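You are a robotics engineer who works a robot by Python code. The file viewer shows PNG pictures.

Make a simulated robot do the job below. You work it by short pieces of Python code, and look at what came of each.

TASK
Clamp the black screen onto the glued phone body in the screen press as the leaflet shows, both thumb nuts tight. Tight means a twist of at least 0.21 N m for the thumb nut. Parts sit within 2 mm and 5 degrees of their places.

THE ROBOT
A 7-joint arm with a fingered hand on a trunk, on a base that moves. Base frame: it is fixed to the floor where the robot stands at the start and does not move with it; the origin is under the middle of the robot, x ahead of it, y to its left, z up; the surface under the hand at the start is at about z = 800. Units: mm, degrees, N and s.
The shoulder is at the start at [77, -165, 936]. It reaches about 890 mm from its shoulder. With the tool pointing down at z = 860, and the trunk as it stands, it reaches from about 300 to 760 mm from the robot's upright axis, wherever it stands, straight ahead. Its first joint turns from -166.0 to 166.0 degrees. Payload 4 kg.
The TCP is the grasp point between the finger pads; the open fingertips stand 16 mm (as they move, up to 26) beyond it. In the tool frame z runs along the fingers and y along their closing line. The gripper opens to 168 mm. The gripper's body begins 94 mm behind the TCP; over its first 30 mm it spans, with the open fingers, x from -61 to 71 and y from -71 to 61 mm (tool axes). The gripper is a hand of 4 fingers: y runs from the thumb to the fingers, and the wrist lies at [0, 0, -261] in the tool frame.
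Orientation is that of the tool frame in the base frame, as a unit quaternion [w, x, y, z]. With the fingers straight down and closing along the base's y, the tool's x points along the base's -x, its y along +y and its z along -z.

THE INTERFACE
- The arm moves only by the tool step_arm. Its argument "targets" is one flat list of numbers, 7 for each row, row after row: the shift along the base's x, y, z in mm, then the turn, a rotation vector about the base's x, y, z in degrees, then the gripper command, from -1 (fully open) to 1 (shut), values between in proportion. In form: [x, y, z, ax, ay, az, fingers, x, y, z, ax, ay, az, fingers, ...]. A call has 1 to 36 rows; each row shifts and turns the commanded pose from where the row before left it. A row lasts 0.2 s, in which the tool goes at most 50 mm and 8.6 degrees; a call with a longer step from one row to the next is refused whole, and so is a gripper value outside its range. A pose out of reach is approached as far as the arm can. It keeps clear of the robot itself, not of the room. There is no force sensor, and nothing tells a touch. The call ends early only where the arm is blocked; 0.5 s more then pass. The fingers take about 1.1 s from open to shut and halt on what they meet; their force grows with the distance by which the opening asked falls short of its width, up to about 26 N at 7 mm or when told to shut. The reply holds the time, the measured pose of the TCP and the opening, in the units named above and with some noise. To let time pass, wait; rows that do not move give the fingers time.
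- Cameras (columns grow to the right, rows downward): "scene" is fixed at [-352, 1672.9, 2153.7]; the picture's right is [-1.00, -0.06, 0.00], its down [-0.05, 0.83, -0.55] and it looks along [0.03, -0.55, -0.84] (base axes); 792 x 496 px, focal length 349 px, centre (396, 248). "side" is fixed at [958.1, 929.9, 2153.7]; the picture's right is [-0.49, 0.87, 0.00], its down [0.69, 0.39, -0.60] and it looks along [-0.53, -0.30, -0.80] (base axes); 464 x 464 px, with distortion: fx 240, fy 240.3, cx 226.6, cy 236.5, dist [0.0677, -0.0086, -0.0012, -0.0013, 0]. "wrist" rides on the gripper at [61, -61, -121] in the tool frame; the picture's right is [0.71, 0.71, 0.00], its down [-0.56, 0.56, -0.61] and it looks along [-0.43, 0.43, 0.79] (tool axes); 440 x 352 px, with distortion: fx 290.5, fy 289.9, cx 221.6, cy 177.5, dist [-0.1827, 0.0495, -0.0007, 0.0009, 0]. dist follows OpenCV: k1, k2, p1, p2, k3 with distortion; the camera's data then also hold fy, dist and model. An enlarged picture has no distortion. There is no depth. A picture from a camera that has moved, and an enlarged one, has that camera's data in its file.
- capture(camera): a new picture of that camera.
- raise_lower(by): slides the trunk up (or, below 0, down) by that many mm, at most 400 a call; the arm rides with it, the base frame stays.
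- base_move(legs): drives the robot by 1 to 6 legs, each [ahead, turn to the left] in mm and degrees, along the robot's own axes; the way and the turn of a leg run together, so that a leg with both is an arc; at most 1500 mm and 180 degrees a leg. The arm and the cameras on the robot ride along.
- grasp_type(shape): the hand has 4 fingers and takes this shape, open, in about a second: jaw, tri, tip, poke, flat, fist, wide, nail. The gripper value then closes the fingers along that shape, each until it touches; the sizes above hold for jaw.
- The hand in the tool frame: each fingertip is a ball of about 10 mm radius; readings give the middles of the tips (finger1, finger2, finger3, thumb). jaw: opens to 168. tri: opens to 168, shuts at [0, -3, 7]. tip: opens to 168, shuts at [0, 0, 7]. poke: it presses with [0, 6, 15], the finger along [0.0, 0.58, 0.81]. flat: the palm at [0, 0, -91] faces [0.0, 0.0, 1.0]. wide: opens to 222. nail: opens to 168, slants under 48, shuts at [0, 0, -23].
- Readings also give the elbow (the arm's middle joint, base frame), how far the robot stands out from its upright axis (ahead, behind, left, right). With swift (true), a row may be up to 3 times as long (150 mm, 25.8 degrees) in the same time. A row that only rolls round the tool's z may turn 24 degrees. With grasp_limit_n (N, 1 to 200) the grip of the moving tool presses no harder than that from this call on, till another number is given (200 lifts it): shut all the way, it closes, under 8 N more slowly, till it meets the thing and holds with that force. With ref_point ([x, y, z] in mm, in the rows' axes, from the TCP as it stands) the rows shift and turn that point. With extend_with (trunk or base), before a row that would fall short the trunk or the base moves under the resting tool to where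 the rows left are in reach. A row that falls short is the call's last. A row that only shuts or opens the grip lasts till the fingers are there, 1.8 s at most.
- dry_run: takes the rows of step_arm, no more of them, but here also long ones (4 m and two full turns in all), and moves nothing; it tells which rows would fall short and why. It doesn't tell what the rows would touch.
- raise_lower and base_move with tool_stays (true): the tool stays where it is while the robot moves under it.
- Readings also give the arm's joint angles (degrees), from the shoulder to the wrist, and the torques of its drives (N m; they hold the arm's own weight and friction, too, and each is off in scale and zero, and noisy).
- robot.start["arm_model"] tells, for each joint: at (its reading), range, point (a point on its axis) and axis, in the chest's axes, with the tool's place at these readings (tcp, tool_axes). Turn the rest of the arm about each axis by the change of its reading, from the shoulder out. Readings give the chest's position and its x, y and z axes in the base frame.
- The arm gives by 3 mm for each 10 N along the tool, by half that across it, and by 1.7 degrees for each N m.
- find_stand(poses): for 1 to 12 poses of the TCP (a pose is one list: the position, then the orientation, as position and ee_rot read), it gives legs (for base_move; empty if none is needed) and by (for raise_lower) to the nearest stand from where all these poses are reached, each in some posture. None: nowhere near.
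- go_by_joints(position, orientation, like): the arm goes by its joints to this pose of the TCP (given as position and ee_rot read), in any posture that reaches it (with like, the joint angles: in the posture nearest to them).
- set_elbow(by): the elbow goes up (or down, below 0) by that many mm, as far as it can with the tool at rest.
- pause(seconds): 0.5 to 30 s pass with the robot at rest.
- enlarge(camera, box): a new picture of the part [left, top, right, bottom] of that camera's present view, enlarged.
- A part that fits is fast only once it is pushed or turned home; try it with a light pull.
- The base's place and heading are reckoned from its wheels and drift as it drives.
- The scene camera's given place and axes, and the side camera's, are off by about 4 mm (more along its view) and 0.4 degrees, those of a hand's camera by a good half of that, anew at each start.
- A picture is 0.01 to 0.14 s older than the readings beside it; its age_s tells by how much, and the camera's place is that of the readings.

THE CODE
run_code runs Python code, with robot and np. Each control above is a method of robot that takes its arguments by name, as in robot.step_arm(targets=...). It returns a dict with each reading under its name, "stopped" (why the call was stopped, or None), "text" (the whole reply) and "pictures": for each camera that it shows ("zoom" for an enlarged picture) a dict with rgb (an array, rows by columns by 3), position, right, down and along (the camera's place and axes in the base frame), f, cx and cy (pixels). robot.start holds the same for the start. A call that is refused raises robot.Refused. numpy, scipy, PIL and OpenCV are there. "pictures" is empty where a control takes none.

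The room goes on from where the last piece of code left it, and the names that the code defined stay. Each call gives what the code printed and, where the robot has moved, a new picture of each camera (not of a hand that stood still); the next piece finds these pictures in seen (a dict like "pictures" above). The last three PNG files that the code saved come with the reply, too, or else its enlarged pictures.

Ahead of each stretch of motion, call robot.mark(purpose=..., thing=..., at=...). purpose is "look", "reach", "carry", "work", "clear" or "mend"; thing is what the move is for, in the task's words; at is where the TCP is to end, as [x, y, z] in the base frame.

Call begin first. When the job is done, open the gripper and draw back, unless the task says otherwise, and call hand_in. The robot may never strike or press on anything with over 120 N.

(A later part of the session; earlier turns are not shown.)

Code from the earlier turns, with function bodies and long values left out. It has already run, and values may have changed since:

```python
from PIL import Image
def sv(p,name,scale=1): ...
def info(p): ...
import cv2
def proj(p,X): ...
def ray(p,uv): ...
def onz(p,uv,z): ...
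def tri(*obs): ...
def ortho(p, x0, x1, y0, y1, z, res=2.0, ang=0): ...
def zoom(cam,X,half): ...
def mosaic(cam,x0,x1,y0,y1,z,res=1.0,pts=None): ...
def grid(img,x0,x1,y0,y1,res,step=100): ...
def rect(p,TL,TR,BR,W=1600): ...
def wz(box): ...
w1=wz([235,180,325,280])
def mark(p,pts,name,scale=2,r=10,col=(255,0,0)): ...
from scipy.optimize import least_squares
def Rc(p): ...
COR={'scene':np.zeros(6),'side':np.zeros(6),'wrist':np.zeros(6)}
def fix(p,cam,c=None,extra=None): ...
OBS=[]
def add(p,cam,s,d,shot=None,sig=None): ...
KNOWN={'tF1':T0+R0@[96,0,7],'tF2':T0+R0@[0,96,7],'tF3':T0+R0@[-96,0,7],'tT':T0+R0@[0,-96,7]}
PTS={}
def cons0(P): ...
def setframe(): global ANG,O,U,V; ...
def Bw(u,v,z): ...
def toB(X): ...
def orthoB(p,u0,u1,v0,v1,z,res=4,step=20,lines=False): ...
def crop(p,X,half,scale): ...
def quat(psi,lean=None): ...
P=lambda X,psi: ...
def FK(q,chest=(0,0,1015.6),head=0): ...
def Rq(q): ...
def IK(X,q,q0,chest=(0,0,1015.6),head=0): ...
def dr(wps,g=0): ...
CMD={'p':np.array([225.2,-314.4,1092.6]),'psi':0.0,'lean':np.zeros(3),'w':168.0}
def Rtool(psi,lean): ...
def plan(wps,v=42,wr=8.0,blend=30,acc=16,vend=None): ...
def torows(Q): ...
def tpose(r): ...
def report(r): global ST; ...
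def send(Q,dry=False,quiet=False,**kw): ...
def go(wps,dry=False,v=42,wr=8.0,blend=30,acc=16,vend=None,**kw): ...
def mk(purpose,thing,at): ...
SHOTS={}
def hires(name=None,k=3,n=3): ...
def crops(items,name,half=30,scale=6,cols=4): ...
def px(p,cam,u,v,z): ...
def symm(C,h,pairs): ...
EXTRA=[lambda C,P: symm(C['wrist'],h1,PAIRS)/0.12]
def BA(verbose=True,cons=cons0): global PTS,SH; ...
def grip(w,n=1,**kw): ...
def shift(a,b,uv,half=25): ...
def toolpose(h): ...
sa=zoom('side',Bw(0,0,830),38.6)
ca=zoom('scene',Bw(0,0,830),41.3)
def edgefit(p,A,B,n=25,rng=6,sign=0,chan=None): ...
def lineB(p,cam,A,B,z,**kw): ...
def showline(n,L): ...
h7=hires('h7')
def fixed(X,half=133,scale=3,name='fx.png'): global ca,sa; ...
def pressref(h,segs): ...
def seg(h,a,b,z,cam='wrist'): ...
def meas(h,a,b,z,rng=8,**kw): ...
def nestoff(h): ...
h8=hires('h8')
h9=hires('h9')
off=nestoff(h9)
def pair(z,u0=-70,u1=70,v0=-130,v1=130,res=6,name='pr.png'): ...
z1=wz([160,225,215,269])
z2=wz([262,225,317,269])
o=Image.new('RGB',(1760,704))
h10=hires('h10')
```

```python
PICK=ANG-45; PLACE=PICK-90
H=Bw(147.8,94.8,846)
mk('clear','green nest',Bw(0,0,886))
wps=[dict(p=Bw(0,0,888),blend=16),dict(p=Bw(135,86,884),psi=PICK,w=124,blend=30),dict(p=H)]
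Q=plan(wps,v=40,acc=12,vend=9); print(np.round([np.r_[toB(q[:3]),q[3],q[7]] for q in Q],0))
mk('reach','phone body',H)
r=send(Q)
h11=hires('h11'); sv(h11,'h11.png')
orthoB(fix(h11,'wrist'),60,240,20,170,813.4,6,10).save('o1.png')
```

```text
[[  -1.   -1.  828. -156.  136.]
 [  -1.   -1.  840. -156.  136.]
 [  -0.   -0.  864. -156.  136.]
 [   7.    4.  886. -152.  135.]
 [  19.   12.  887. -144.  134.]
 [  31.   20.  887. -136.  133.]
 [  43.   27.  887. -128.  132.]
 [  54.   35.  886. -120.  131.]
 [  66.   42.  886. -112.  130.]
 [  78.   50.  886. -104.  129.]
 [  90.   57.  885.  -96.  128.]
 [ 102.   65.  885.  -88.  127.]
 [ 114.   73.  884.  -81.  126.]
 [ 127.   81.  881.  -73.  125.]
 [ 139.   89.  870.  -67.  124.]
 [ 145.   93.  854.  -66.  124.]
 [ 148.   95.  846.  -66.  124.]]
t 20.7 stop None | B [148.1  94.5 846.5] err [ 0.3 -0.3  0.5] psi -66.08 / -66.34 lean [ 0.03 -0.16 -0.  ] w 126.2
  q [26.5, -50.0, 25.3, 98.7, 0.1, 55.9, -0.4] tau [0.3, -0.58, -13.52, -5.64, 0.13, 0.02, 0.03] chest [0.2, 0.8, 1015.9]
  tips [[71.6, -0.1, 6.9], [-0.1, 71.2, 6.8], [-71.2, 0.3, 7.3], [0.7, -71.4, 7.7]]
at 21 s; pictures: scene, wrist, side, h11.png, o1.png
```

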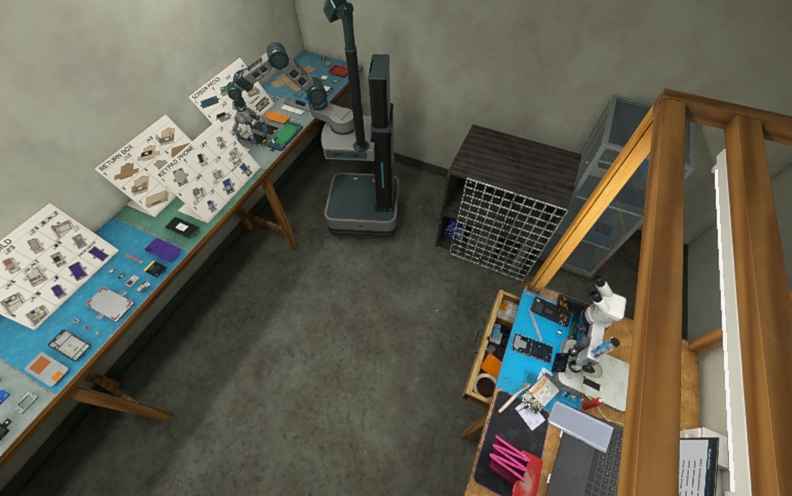

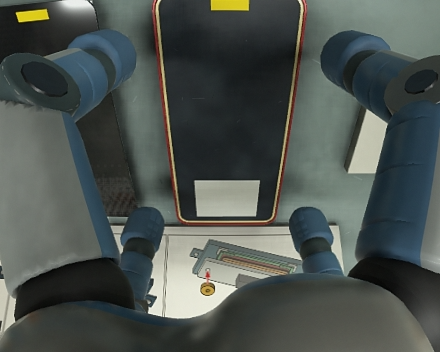

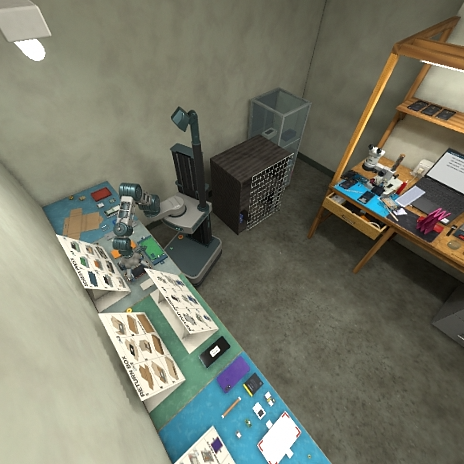

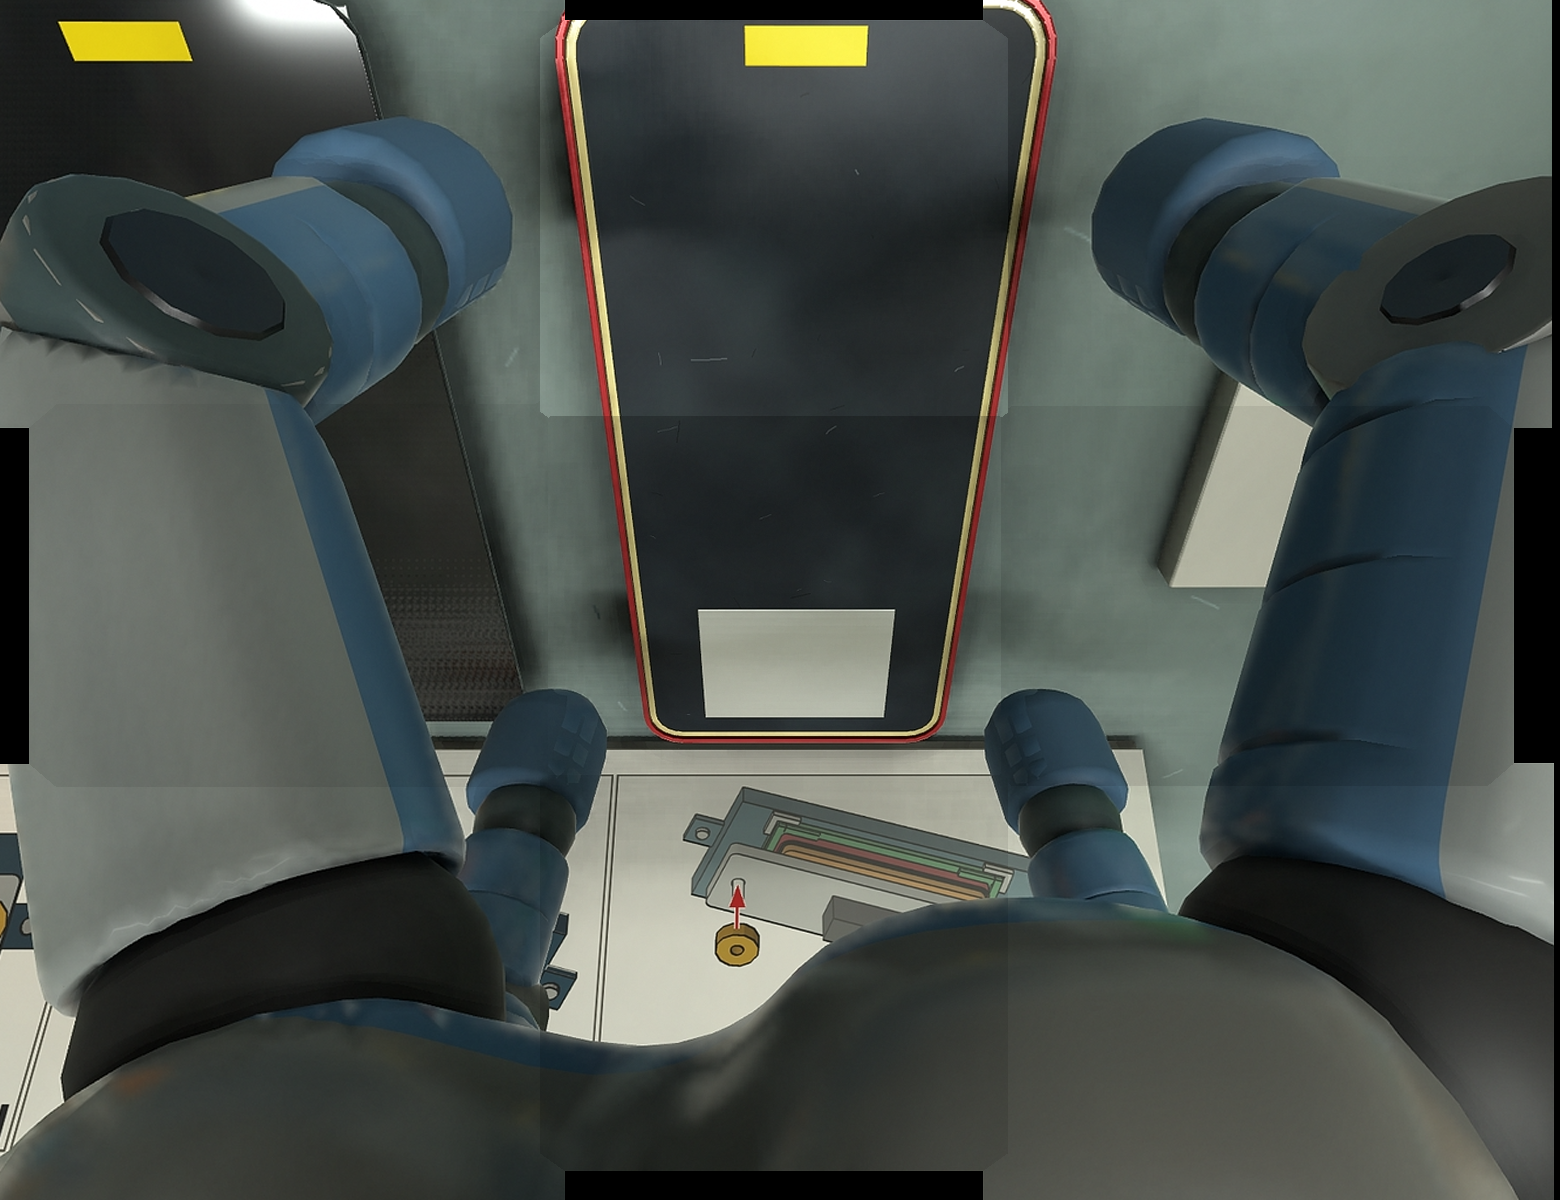

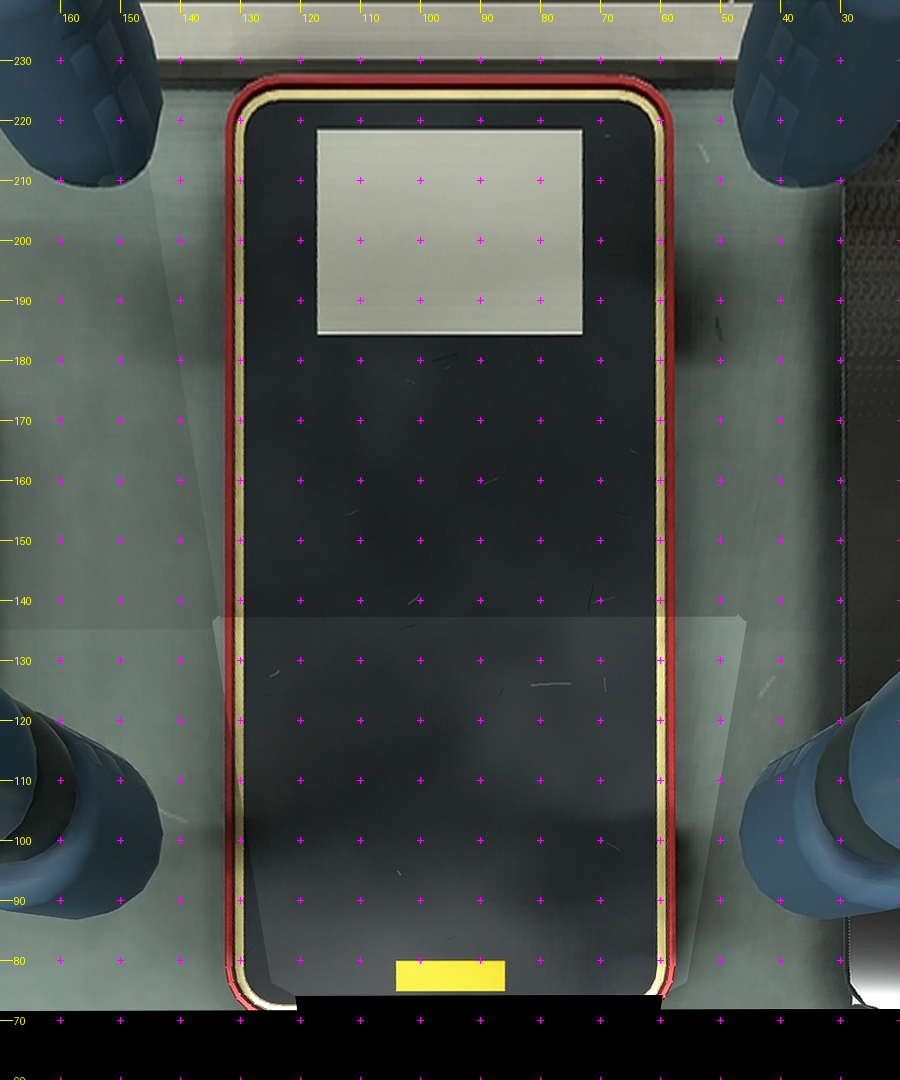

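```python
def ytab(h,box):
    l,t,r_,b=box; y=h['rgb'][t:b,l:r_].astype(float); s=np.minimum(y[...,0],y[...,1])-y[...,2]; m=s>0.5*np.percentile(s[s>60],70)
    n,lab,st,cen=cv2.connectedComponentsWithStats(m.astype(np.uint8)); i=1+st[1:,4].argmax(); return cen[i]+[l+.5,t+.5]
def corner(h,A,C,B_,rng=4):
    """corner near C of the edges C-A and C-B"""
    Ls=[]
    for E in(A,B_):
        E=np.array(E,float); Cc=np.array(C,float); P=edgefit(h,Cc+(E-Cc)*.15,E,n=15,rng=rng)
        vx,vy,x0,y0=cv2.fitLine(P.astype(np.float32),cv2.DIST_HUBER,0,.01,.01).ravel(); Ls.append((np.array([x0,y0]),np.array([vx,vy])))
    t=np.linalg.solve(np.array([Ls[0][1],-Ls[1][1]]).T,Ls[1][0]-Ls[0][0]); return Ls[0][0]+t[0]*Ls[0][1]
d=dict(sq1=corner(h11,(780,609),(698,609),(704,690)),sq2=corner(h11,(810,609),(895,609),(887,690)),sq3=corner(h11,(810,717),(884,717),(892,640)),sq4=corner(h11,(780,717),(706,717),(700,640)),ytB=ytab(h11,(700,20,900,100)),ytS=ytab(h11,(20,5,230,90)))
print({k:v.round(1) for k,v in d.items()}); add(h11,'wrist',1,d,shot=11,sig=0.7)
for nm,h,i in [('h7',h7,7),('h8',h8,8),('h9',h9,9),('h10',h10,10)]:
    q=fix(h,'wrist'); P=lambda u,v: proj(q,Bw(u,v,810.9))[0]
    a=corner(h,P(-25,-114.3),P(-50.6,-114.3),P(-50.6,-99),rng=7); b=corner(h,P(25,-114.3),P(50.6,-114.3),P(50.6,-99),rng=7)
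    print(nm,a.round(1),b.round(1)); add(h,'wrist',1,dict(ytS=ytab(h,(1120,440,1270,620)),bRN=a,bRF=b),shot=i,sig=0.9)
import inspect
SHSIG=np.array([.7,.7,.7,.08,.08,.08])
src=inspect.getsource(BA) if False else None
def BA(verbose=True,cons=cons0):
    global PTS,SH
    names=sorted({o[2] for o in OBS if o[2] not in KNOWN and len({(x[1],x[4]) for x in OBS if x[2]==o[2]})>=2})
    shots=sorted({o[4] for o in OBS if o[4] is not None})
    X0=[PTS[n] if n in PTS else tri(*[(fix(o[0],o[1]),o[3]) for o in OBS if o[2]==n])[0] for n in names]
    x0=np.r_[COR['scene'],COR['side'],COR['wrist'],np.zeros(6*len(shots)),np.ravel(X0)]
    ob=[o for o in OBS if o[2] in names or o[2] in KNOWN]; groups={}
    for o in ob: groups.setdefault(id(o[0]),[]).append(o)
    def un(x):
        C={'scene':x[:6],'side':x[6:12],'wrist':x[12:18]}; S={s:x[18+6*i:24+6*i] for i,s in enumerate(shots)}
        P=dict(zip(names,x[18+6*len(shots):].reshape(-1,3))); P.update(KNOWN); return C,S,P
    def f(x):
        C,S,P=un(x); r=[]
        for g in groups.values():
            o=g[0]; q=fix(o[0],o[1],C[o[1]],S.get(o[4]))
            r.append(((proj(q,[P[k[2]] for k in g])-np.array([k[3] for k in g]))/np.array([k[5] for k in g])[:,None]).ravel())
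        r+= [C['scene']/[3,3,6,.3,.3,.3],C['side']/[3,3,6,.3,.3,.3],C['wrist']/[2,2,3,.25,.25,.25]]+[S[s]/SHSIG for s in shots]
        r.append(cons(P)); r+=[e(C,P) for e in EXTRA]; return np.concatenate(r)
    s=least_squares(f,x0,loss='soft_l1',f_scale=2); C,SH,P=un(s.x); COR.update(C); PTS=P
    if verbose:
        print('rms',np.sqrt(np.mean(s.fun**2)))
        for k in C: print(k,C[k].round(2))
        for k in SH: print('shot',k,SH[k].round(2))
        i=0
        for g in groups.values():
            for o in g:
                e=s.fun[i:i+2]; i+=2
                if np.linalg.norm(e)>2.5: print('  res',o[1],o[4],o[2],e.round(1))
BA(); setframe(); print(O,ANG)
for k in ['bLF','bLN','bRF','bRN','studL','studR','w1','sq1','sq3','ytB','ytS','holeN','holeF']: print(k,toB(PTS[k]).round(2))
fixed(Bw(0,0,820)); pair(818.5,-60,60,-120,120)
```

```text
{'sq1': array([697.9, 609.2], dtype=float32), 'sq2': array([895.1, 609.2], dtype=float32), 'sq3': array([884., 717.], dtype=float32), 'sq4': array([705.7, 717. ], dtype=float32), 'ytB': array([806. ,  45.9]), 'ytS': array([125.9,  41.4])}
h7 [603.9 867.5] [977.4 867. ]
h8 [608.9 859.2] [985.  858.9]
h9 [606.1 873.1] [987.1 872.8]
h10 [604.2 881.1] [987.7 879.9]
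rms 0.518706214624796
scene [-0.27 -0.8  -1.51 -0.14 -0.23  0.08]
side [0.65 1.96 3.33 0.09 0.12 0.04]
wrist [-3.29 -0.99  3.69  0.11  0.03  0.16]
shot 0 [-0.41 -0.1  -0.16 -0.    0.02  0.08]
shot 1 [ 0.25  0.41  0.16  0.01 -0.03 -0.02]
shot 2 [-0.11  0.08  0.11  0.    0.01  0.04]
shot 6 [ 0.07 -0.26  0.15 -0.01 -0.02 -0.02]
shot 7 [-0.83 -0.43 -0.14 -0.01  0.04 -0.  ]
shot 8 [ 0.71  0.77 -0.03  0.04 -0.01  0.01]
shot 9 [ 0.34 -1.22 -0.15 -0.01 -0.03  0.01]
shot 10 [ 0.01  0.17  0.8  -0.02  0.01 -0.01]
shot 11 [-0.11  0.18 -1.05  0.03  0.   -0.04]
[405.68074687  51.72694029   0.        ] -21.347733831683072
bLF [ 49.41 114.49 810.71]
bLN [-51.94 113.9  810.72]
bRF [  50.41 -114.31  810.8 ]
bRN [ -50.34 -114.43  810.69]
studL [ -0.    98.75 855.51]
studR [  0.   -98.75 855.51]
w1 [  25.27 -242.62  805.88]
sq1 [183.35  73.18 812.95]
sq3 [217.27 116.98 812.8 ]
ytB [ 77.25  95.09 812.91]
ytS [ 77.22  -7.92 808.16]
holeN [ -17.23 -289.26  807.8 ]
holeF [ 180.68 -290.25  807.79]
at 21 s; pictures: fx.png, pr.png
```

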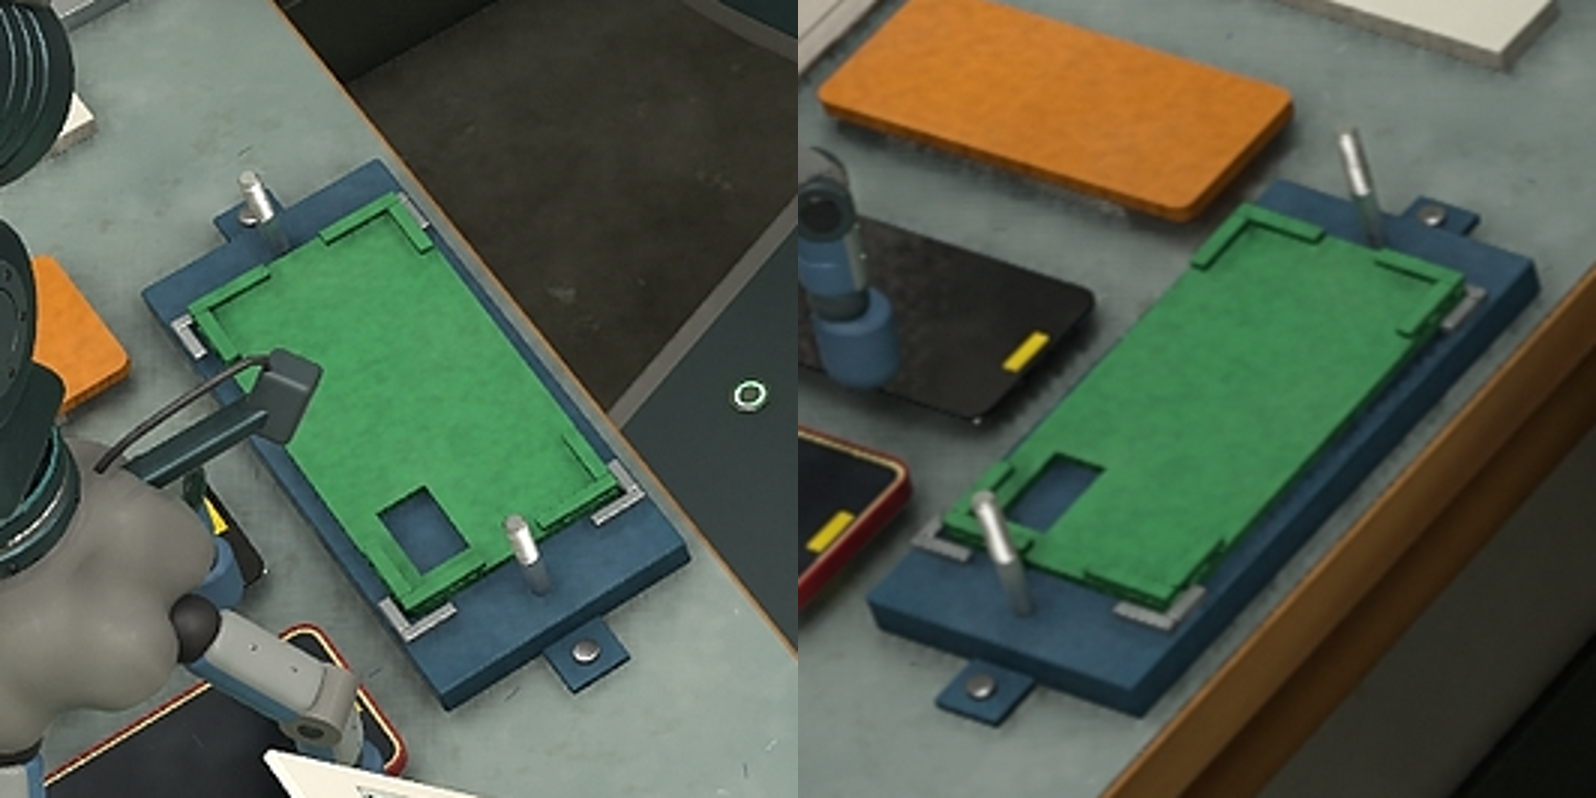

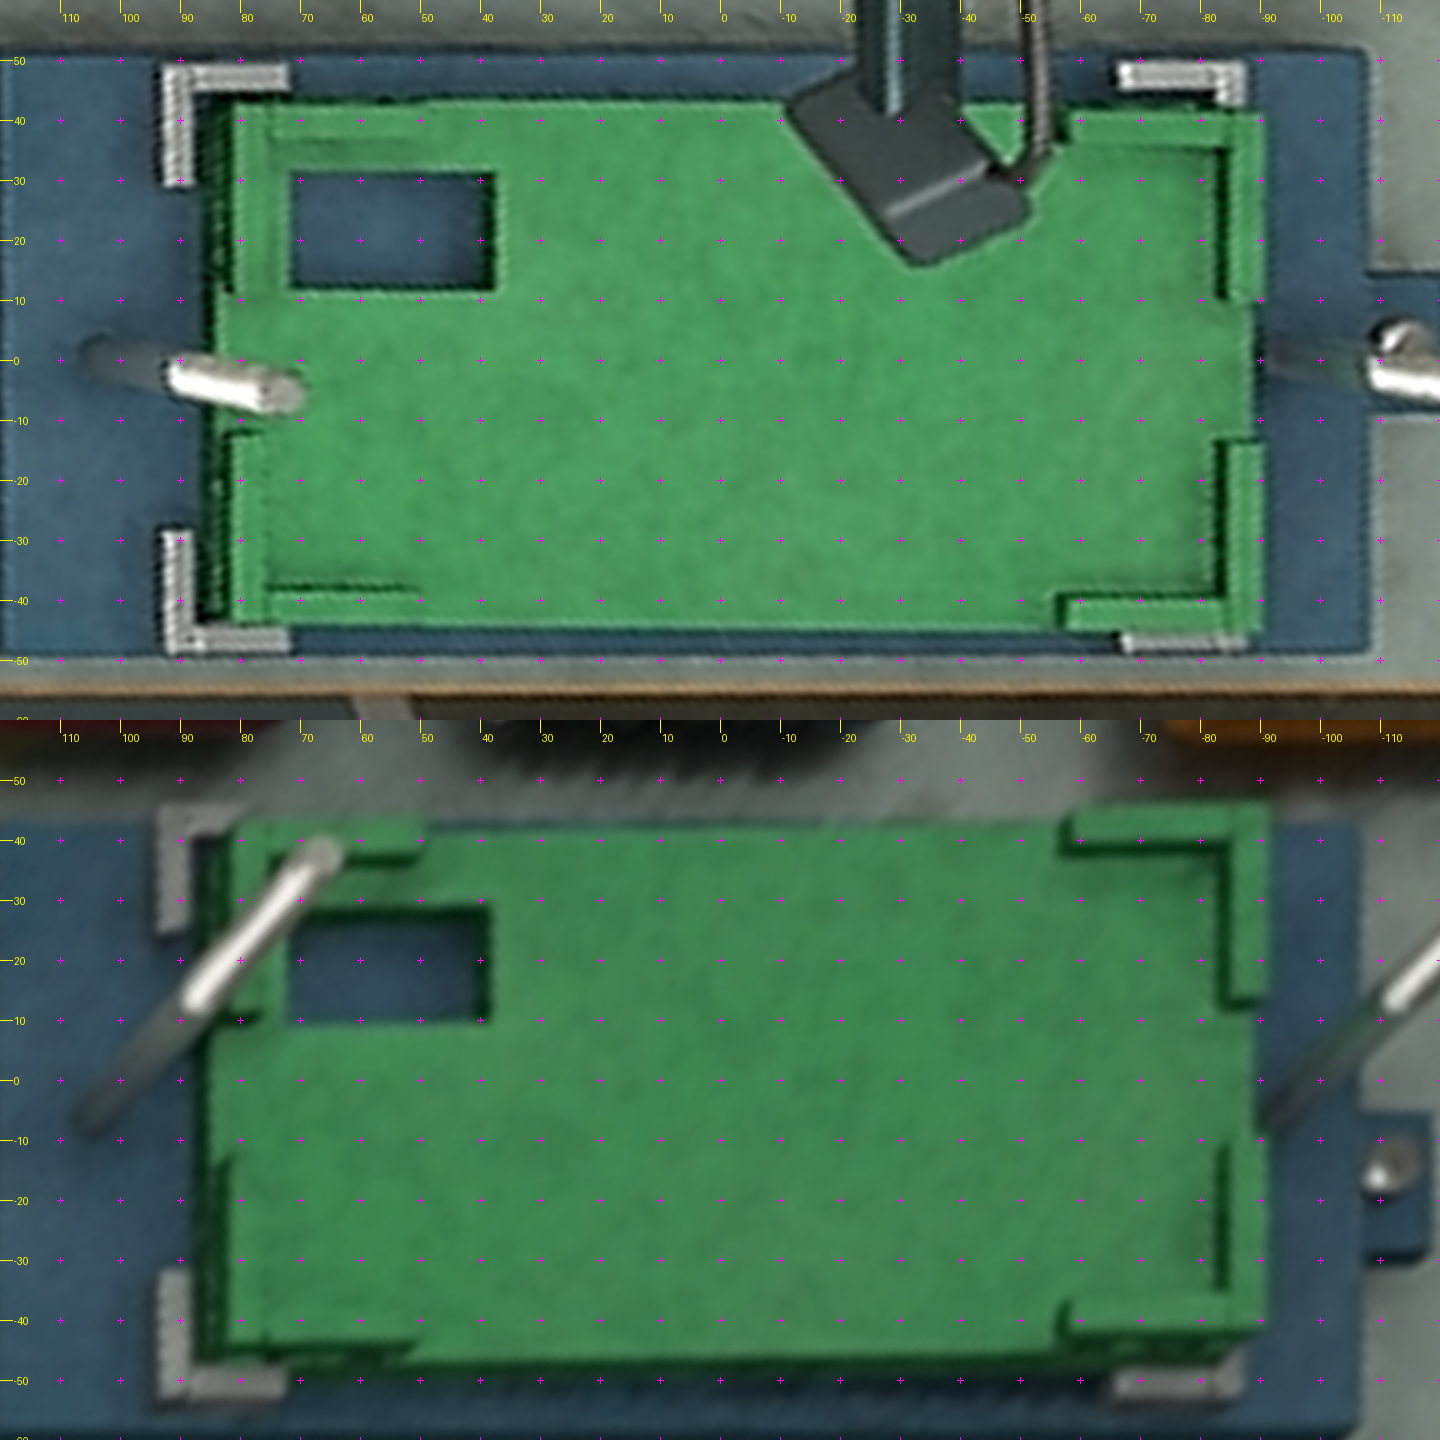

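```python
PICK=ANG-45; PLACE=PICK-90
T=Bw(-0.8,-2.2,831.5)
mk('mend','green nest',T)
wps=[dict(p=Bw(140,90,886),blend=25),dict(p=Bw(-0.8,-2.2,888),psi=PLACE,w=144,blend=16),dict(p=T+[0,0,10])]
r=go(wps,v=40,acc=12,vend=7)
h12=hires('h12'); sv(h12,'h12.png')
```

```text
t 24.3 stop None | B [ -1.3  -1.2 841.5] err [-0.5  1.   0. ] psi -156.21 / -156.35 lean [-0.02  0.11 -0.  ] w 145.2
  q [31.2, -65.2, -4.1, 139.2, -0.2, 45.0, 100.4] tau [0.25, 0.01, -6.14, -4.79, -0.09, -0.07, -0.09] chest [0.1, 0.8, 1016.0]
  tips [[80.9, 0.0, 6.9], [-0.6, 81.7, 6.3], [-81.0, 0.0, 7.2], [1.0, -82.2, 7.2]]
at 24 s; pictures: scene, wrist, side, h12.png
```

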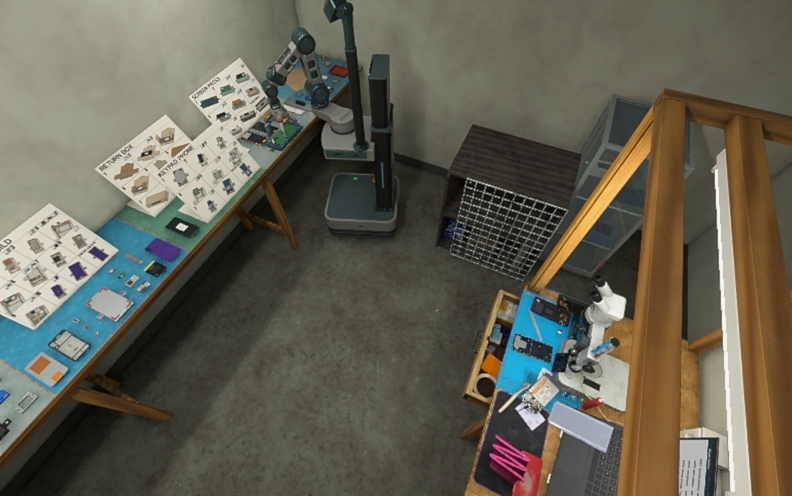

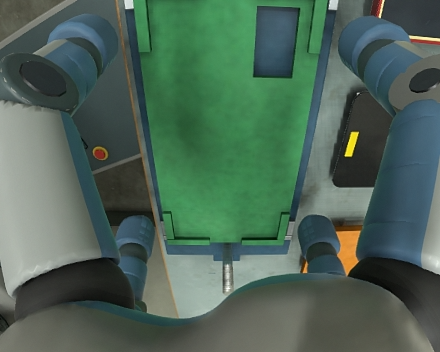

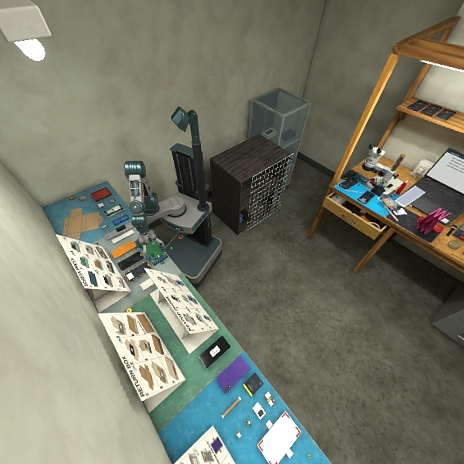

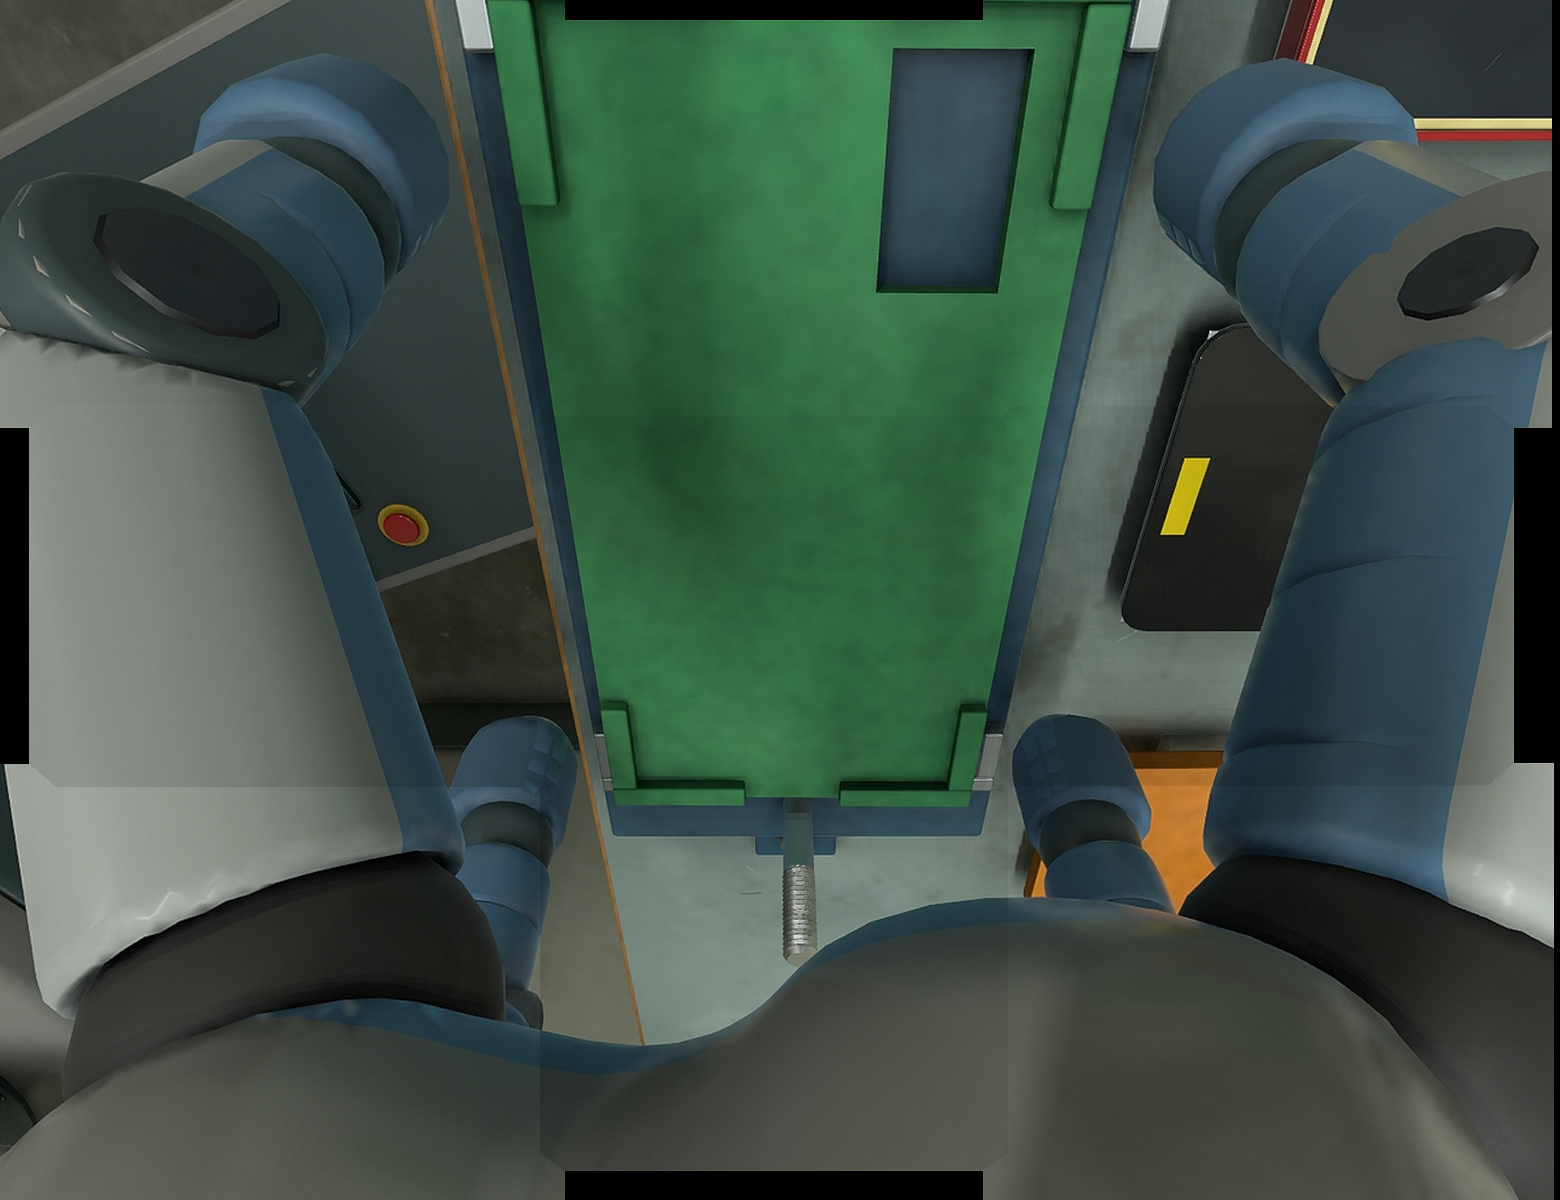

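```python
def pressfeat(h,tab=True,stud=None,q=None):
    q=q or fix(h,'wrist'); P=lambda u,v,z=810.8: proj(q,Bw(u,v,z))[0]; d={}
    d['bRN']=corner(h,P(-25,-114.3),P(-50.4,-114.3),P(-50.4,-99),rng=7); d['bRF']=corner(h,P(25,-114.3),P(50.4,-114.3),P(50.4,-99),rng=7)
    if tab: c=proj(q,PTS['ytS'])[0].astype(int); d['ytS']=ytab(h,(c[0]-70,c[1]-80,c[0]+70,c[1]+80))
    return d
BK={'h7':((441.5,84),(1164,85.5)),'h8':((451,57.5),(1178.5,58.5)),'h9':((440,64.5),(1188,65.5)),'h10':((436,69),(1190.5,69.5)),'h12':((464,49),(1157.5,50.5))}
items=[]
for nm,(a,b) in BK.items():
    h=SHOTS[nm]; a=np.array(a,float);b=np.array(b,float)
    a2=corner(h,a+[10 if nm=='h8' else 18,0],a,a+[-7.5,-42],rng=3); b2=corner(h,b+[-10 if nm=='h7' else -18,0],b,b+[7,-42],rng=3)
    items+=[(h,a2,nm),(h,b2,nm)]; add(h,'wrist',1,dict(kN=a2,kF=b2),shot=int(nm[1:]),sig=0.9)
crops(items,'cr.png',half=20,scale=6,cols=6)
d=pressfeat(h12); d['studR']=(797.5,957.5); add(h12,'wrist',1,d,shot=12,sig=0.9)
add(w1,'wrist',3,dict(kF=(573,826)),shot=0)
BA(); setframe(); print(O,ANG)
for k in ['kN','kF','bRF','bRN','studR','ytS']: print(k,toB(PTS[k]).round(2))
def fx(h,i): return fix(h,'wrist',None,SH[i])
def lineQ(q,A,B_,z,**kw):
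    P=np.array([toB(onz(q,uv,z)) for uv in edgefit(q,A,B_,**kw)]); ax=0 if np.ptp(P[:,0])>np.ptp(P[:,1]) else 1; m=np.ones(len(P),bool)
    for _ in range(3):
        c=np.polyfit(P[m,ax],P[m,1-ax],1); e=P[:,1-ax]-np.polyval(c,P[:,ax]); m=abs(e)<=max(2*np.std(e[m]),.05)
    return round(float(np.polyval(c,P[:,ax].mean())),2),round(float(np.degrees(np.arctan(c[0]))),2),round(float(np.std(e[m])),2)
def M(q,a,b,z,rng=8,**kw):
    A,B_=proj(q,[Bw(*a,z),Bw(*b,z)]); return lineQ(q,A,B_,z,rng=rng,**kw)
q=fx(h10,10); z=815.7
print('seated: near',M(q,(-43.5,40),(-43.5,-35),z),'far',M(q,(43.5,40),(43.5,-35),z),'end',M(q,(-9,-85),(9,-85),z,5),'win',M(q,(14,72),(28,72),z),M(q,(14,38.5),(28,38.5),z,4))
q=fx(h12,12)
print('now: near',M(q,(-43.5,45),(-43.5,25),816.7),M(q,(-43.5,-25),(-43.5,-45),818.7),'far',M(q,(43.5,45),(43.5,25),816.7),M(q,(43.5,-25),(43.5,-45),818.7),'win',M(q,(14,70.5),(28,70.5),816))
p,R=toolpose(h12); print('tool',toB(p+SH[12][:3]).round(2),'cmd',toB(CMD['p']).round(2))
```

```text
rms 0.5703549920653964
scene [-0.29 -0.72 -1.65 -0.14 -0.24  0.1 ]
side [0.58 1.93 3.18 0.08 0.13 0.05]
wrist [-3.27 -1.1   3.76  0.06  0.03  0.15]
shot 0 [-0.53 -0.08 -0.3  -0.01  0.03  0.05]
shot 1 [ 0.23  0.45  0.23  0.01 -0.03 -0.03]
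shot 2 [-0.09  0.09  0.17 -0.    0.01  0.04]
shot 6 [ 0.09 -0.07  0.17 -0.01 -0.05 -0.05]
shot 7 [-0.82 -0.43 -0.45 -0.05  0.05  0.03]
shot 8 [ 0.86  0.98  0.1   0.04 -0.01  0.02]
shot 9 [ 0.45 -1.39 -0.24 -0.   -0.02 -0.  ]
shot 10 [-0.    0.38  0.95 -0.01  0.    0.02]
shot 11 [-0.11  0.25 -0.93  0.03 -0.   -0.06]
shot 12 [-0.1  -0.65  0.07  0.01  0.02  0.03]
  res wrist 0 kF [-3.7  1.5]
[405.67603187  51.76401373   0.        ] -21.43034291087782
kN [-47.91  69.59 818.13]
kF [ 49.77  69.2  812.38]
bRF [  50.7  -114.24  810.88]
bRN [ -50.04 -114.6   810.79]
studR [  0.   -98.69 855.44]
ytS [ 77.3   -7.8  808.14]
seated: near (-43.78, -0.28, 0.02) far (43.63, -0.27, 0.02) end (-84.73, 1.21, 0.07) win (72.1, 0.27, 0.01) (38.3, 0.19, 0.01)
now: near (-44.41, 0.72, 0.01) (-44.63, 0.66, 0.02) far (43.1, -0.24, 0.02) (42.67, -0.09, 0.02) win (69.59, 0.13, 0.02)
tool [ -1.12  -0.92 841.08] cmd [-7.800e-01 -2.230e+00  8.415e+02]
at 24 s; pictures: cr.png
```

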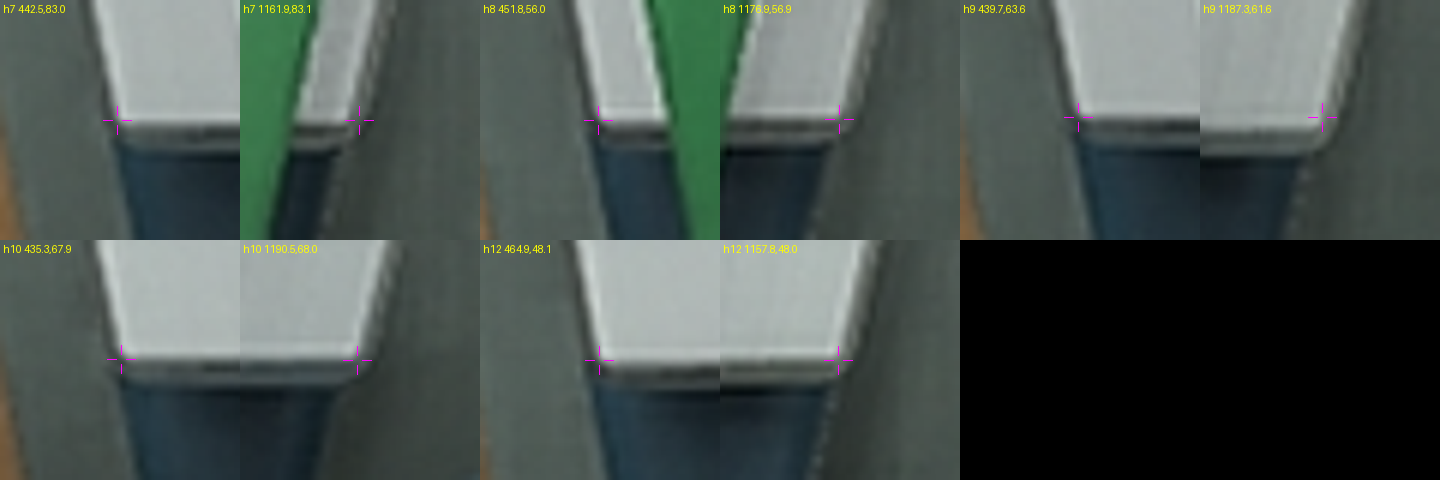

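```python
OBS[:]=[o for o in OBS if not(o[2]=='kF' and o[4]==0)]
EXTRA.append(lambda C,P: np.array([P['kN'][2]-P['bRN'][2]-4.5,P['kF'][2]-P['bRN'][2]-4.5])/0.2)
BA(False); setframe(); print(O,ANG,toB(PTS['kN']),toB(PTS['kF']))
REF=['bRN','bRF','kN','kF','ytS']
def relpose(h,tab=True,brk=True,extra=None,show=True):
    e=np.zeros(6)
    for it in range(2):
        q=fix(h,'wrist',None,e); d=pressfeat(h,tab,q=q)
        if brk and it==1:
            a=proj(q,PTS['kN'])[0]; b=proj(q,PTS['kF'])[0]
            if min(a[1],b[1])>28:
                d['kN']=corner(h,a+[12,0],a,a+np.array([-7.5,-42])*min(1,(a[1]-3)/42),rng=4); d['kF']=corner(h,b+[-12,0],b,b+np.array([7,-42])*min(1,(b[1]-3)/42),rng=4)
        if extra: d.update(extra)
        f=lambda e: np.r_[((proj(fix(h,'wrist',None,e),[PTS[k] for k in d])-np.array(list(d.values())))/.8).ravel(),e/SHSIG]
        s=least_squares(f,e,loss='soft_l1'); e=s.x
    h['e']=e; h['q']=fix(h,'wrist',None,e); h['tool']=toB(toolpose(h)[0]+e[:3])
    if show: print('shot fix',e.round(2),'res',dict(zip(d,np.linalg.norm(s.fun[:-6].reshape(-1,2),axis=1).round(1))),'tool',h['tool'].round(2),'cmd',toB(h['cmd']['p']).round(2))
    return h['q']
r=go([dict(p=CMD['p']+[0,0,-10.3]-0.8*V)],v=6,acc=4,vend=3)
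r=grip(0,grasp_limit_n=10)
h13=hires('h13'); q=relpose(h13)
def neststate(q,zl=816.7,zr=818.7,v0=71): print('nest: u left',round((M(q,(-43.5,35),(-43.5,15),zl)[0]+M(q,(43.5,35),(43.5,15),zl)[0])/2,2),'u right',round((M(q,(-43.5,-15),(-43.5,-35),zr)[0]+M(q,(43.5,-15),(43.5,-35),zr)[0])/2,2),'win',M(q,(14,v0),(28,v0),816,14),'end',M(q,(-9,-86),(-5,-86),zr,9))
neststate(q); sv(h13,'h13.png')
```

```text
[405.60099131  51.78556759   0.        ] -21.413740447763402 [-48.75434579  69.31643864 815.24348469] [ 48.8349787   69.49389892 815.23298118]
t 25.4 stop None | B [ -1.2  -2.3 832.4] err [-0.5  0.7  1.2] psi -156.23 / -156.35 lean [ 0.09  0.14 -0.  ] w 145.2
  q [35.7, -70.8, -0.5, 137.6, -0.2, 42.9, 101.5] tau [-0.32, -0.12, -7.52, -4.97, -0.08, 0.01, -0.02] chest [0.2, 0.9, 1015.3]
  tips [[80.9, 0.0, 6.9], [-0.6, 81.7, 6.3], [-81.0, 0.0, 7.2], [1.0, -82.2, 7.2]]
t 26.9 stop None | B [ -1.3  -2.2 832.7] err [-0.6  0.8  1.5] psi -156.1 / -156.35 lean [0.22 0.05 0.  ] w 118.4
  q [35.7, -70.7, -0.5, 137.5, -0.3, 43.0, 101.4] tau [0.62, 0.44, -7.36, -5.09, 0.19, -0.05, 0.02] chest [0.1, 0.8, 1015.3]
  tips [[75.1, 0.0, 5.8], [0.1, 74.1, 5.6], [-72.9, 0.7, 5.7], [0.2, -65.4, 6.0]]
shot fix [ 0.24  1.08 -0.34  0.05 -0.01  0.02] res {'bRN': np.float64(0.2), 'bRF': np.float64(0.0), 'ytS': np.float64(0.3), 'kN': np.float64(0.2), 'kF': np.float64(0.3)} tool [ -2.11  -1.84 831.21] cmd [-7.000e-01 -3.030e+00  8.312e+02]
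nest: u left -0.38 u right -0.94 win (70.84, -1.46, 1.18) end (-88.64, -0.0, 0.0)
at 27 s; pictures: scene, wrist, side, h13.png
```

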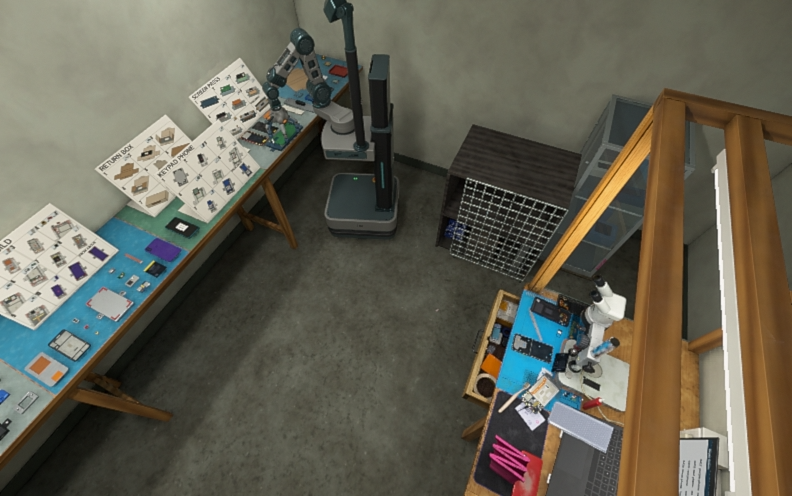

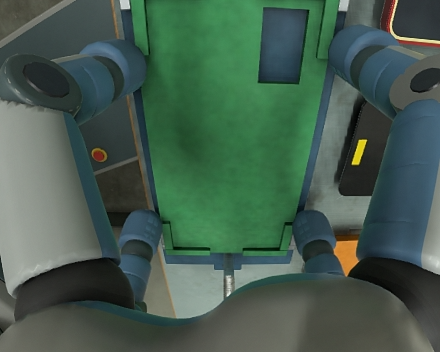

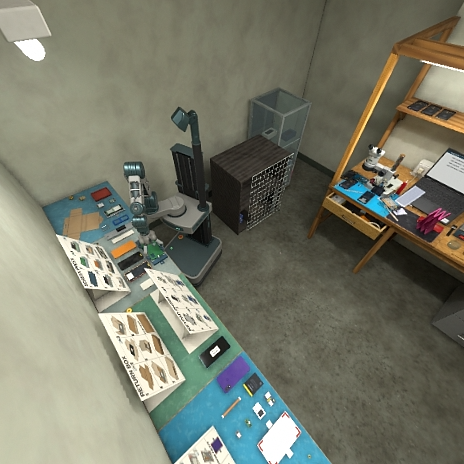

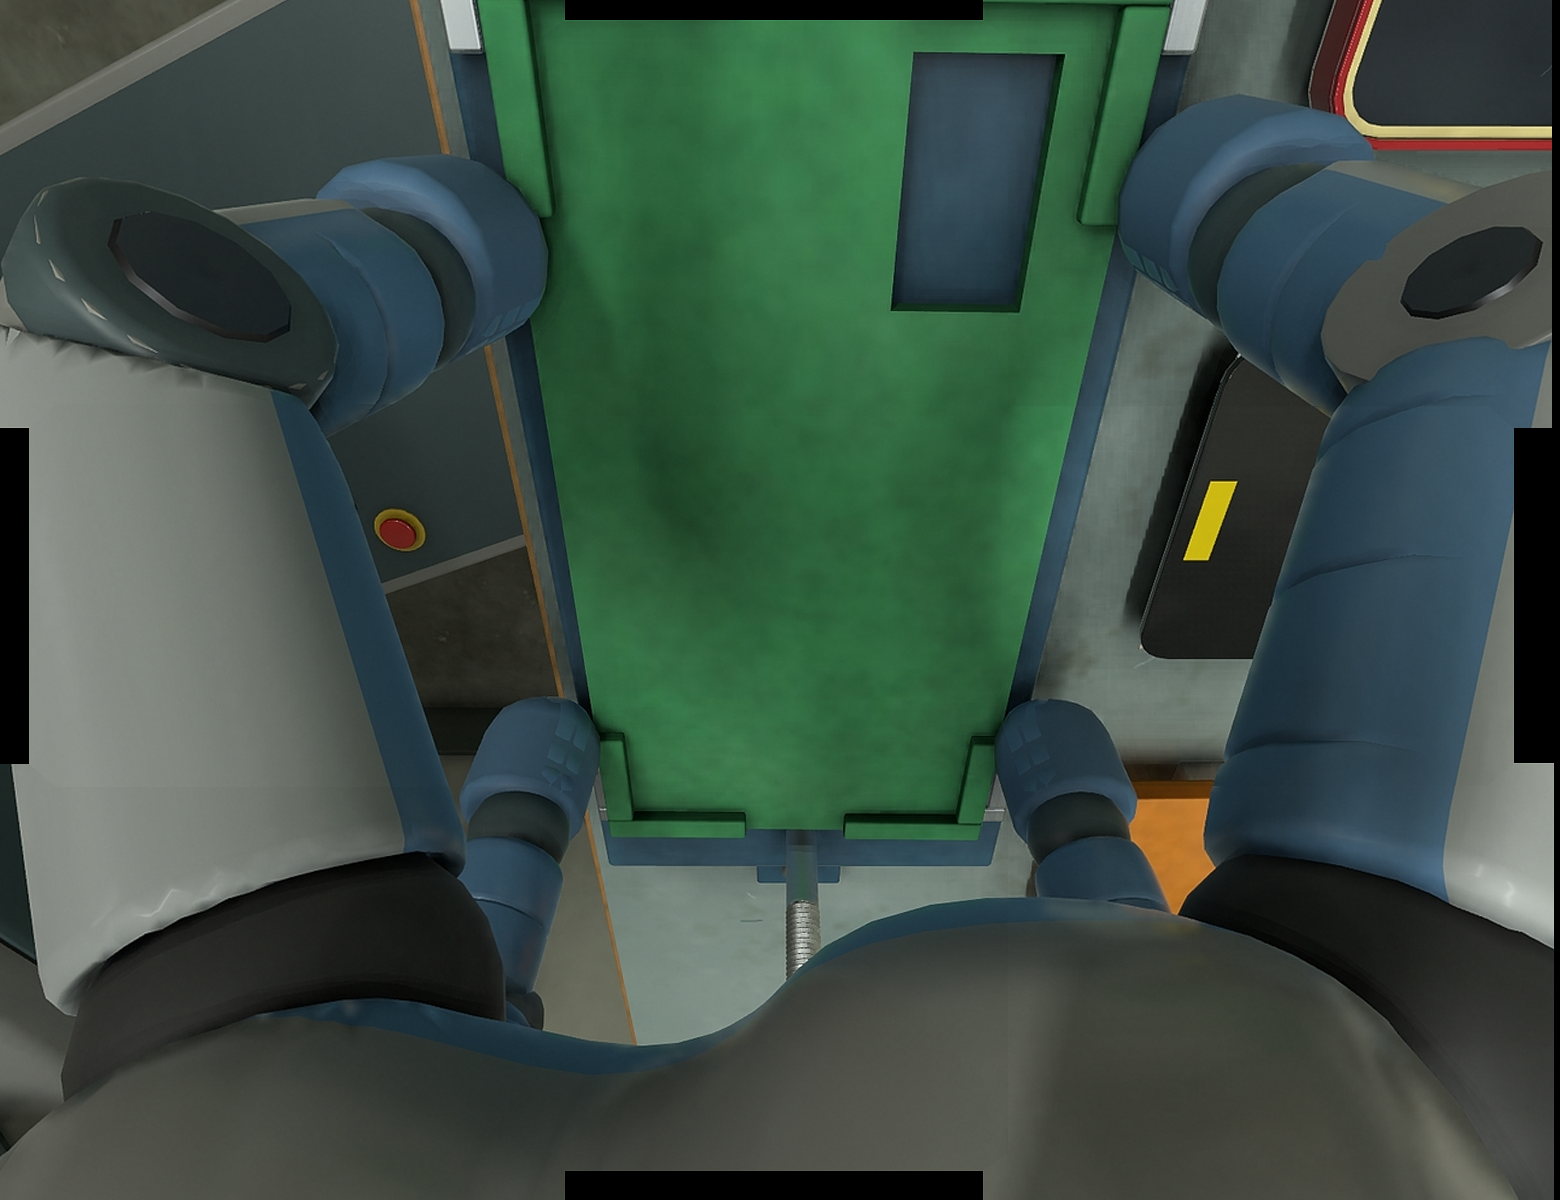

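```python
r=go([dict(p=CMD['p']+2.8*V+1.0*U,psi=CMD['psi']+0.6)],v=2,acc=1.5,vend=1.5)
h14=hires('h14'); q=relpose(h14); neststate(q,v0=72); sv(h14,'h14.png')
```

```text
t 27.8 stop None | B [-7.000e-01 -2.000e-01  8.333e+02] err [-1.  -0.   2.1] psi -155.51 / -155.75 lean [-0.3   0.29 -0.  ] w 111.8
  q [35.3, -70.6, -0.1, 136.9, 0.0, 43.5, 100.8] tau [-0.24, 0.16, -6.78, -5.08, 0.53, -0.67, 0.07] chest [-0.3, 0.8, 1015.4]
  tips [[72.8, 0.2, 7.8], [-0.2, 69.8, 6.7], [-67.5, -0.4, 7.7], [-0.7, -59.6, 6.4]]
shot fix [ 0.02  0.85 -0.31  0.09 -0.    0.04] res {'bRN': np.float64(0.2), 'bRF': np.float64(0.3), 'ytS': np.float64(0.3), 'kN': np.float64(0.6), 'kF': np.float64(0.6)} tool [-1.2400e+00 -4.4000e-01  8.3222e+02] cmd [ 3.000e-01 -2.300e-01  8.312e+02]
nest: u left 0.41 u right -0.04 win (72.3, 6.73, 0.36) end (-88.58, -4.45, 0.04)
at 28 s; pictures: scene, wrist, side, h14.png
```

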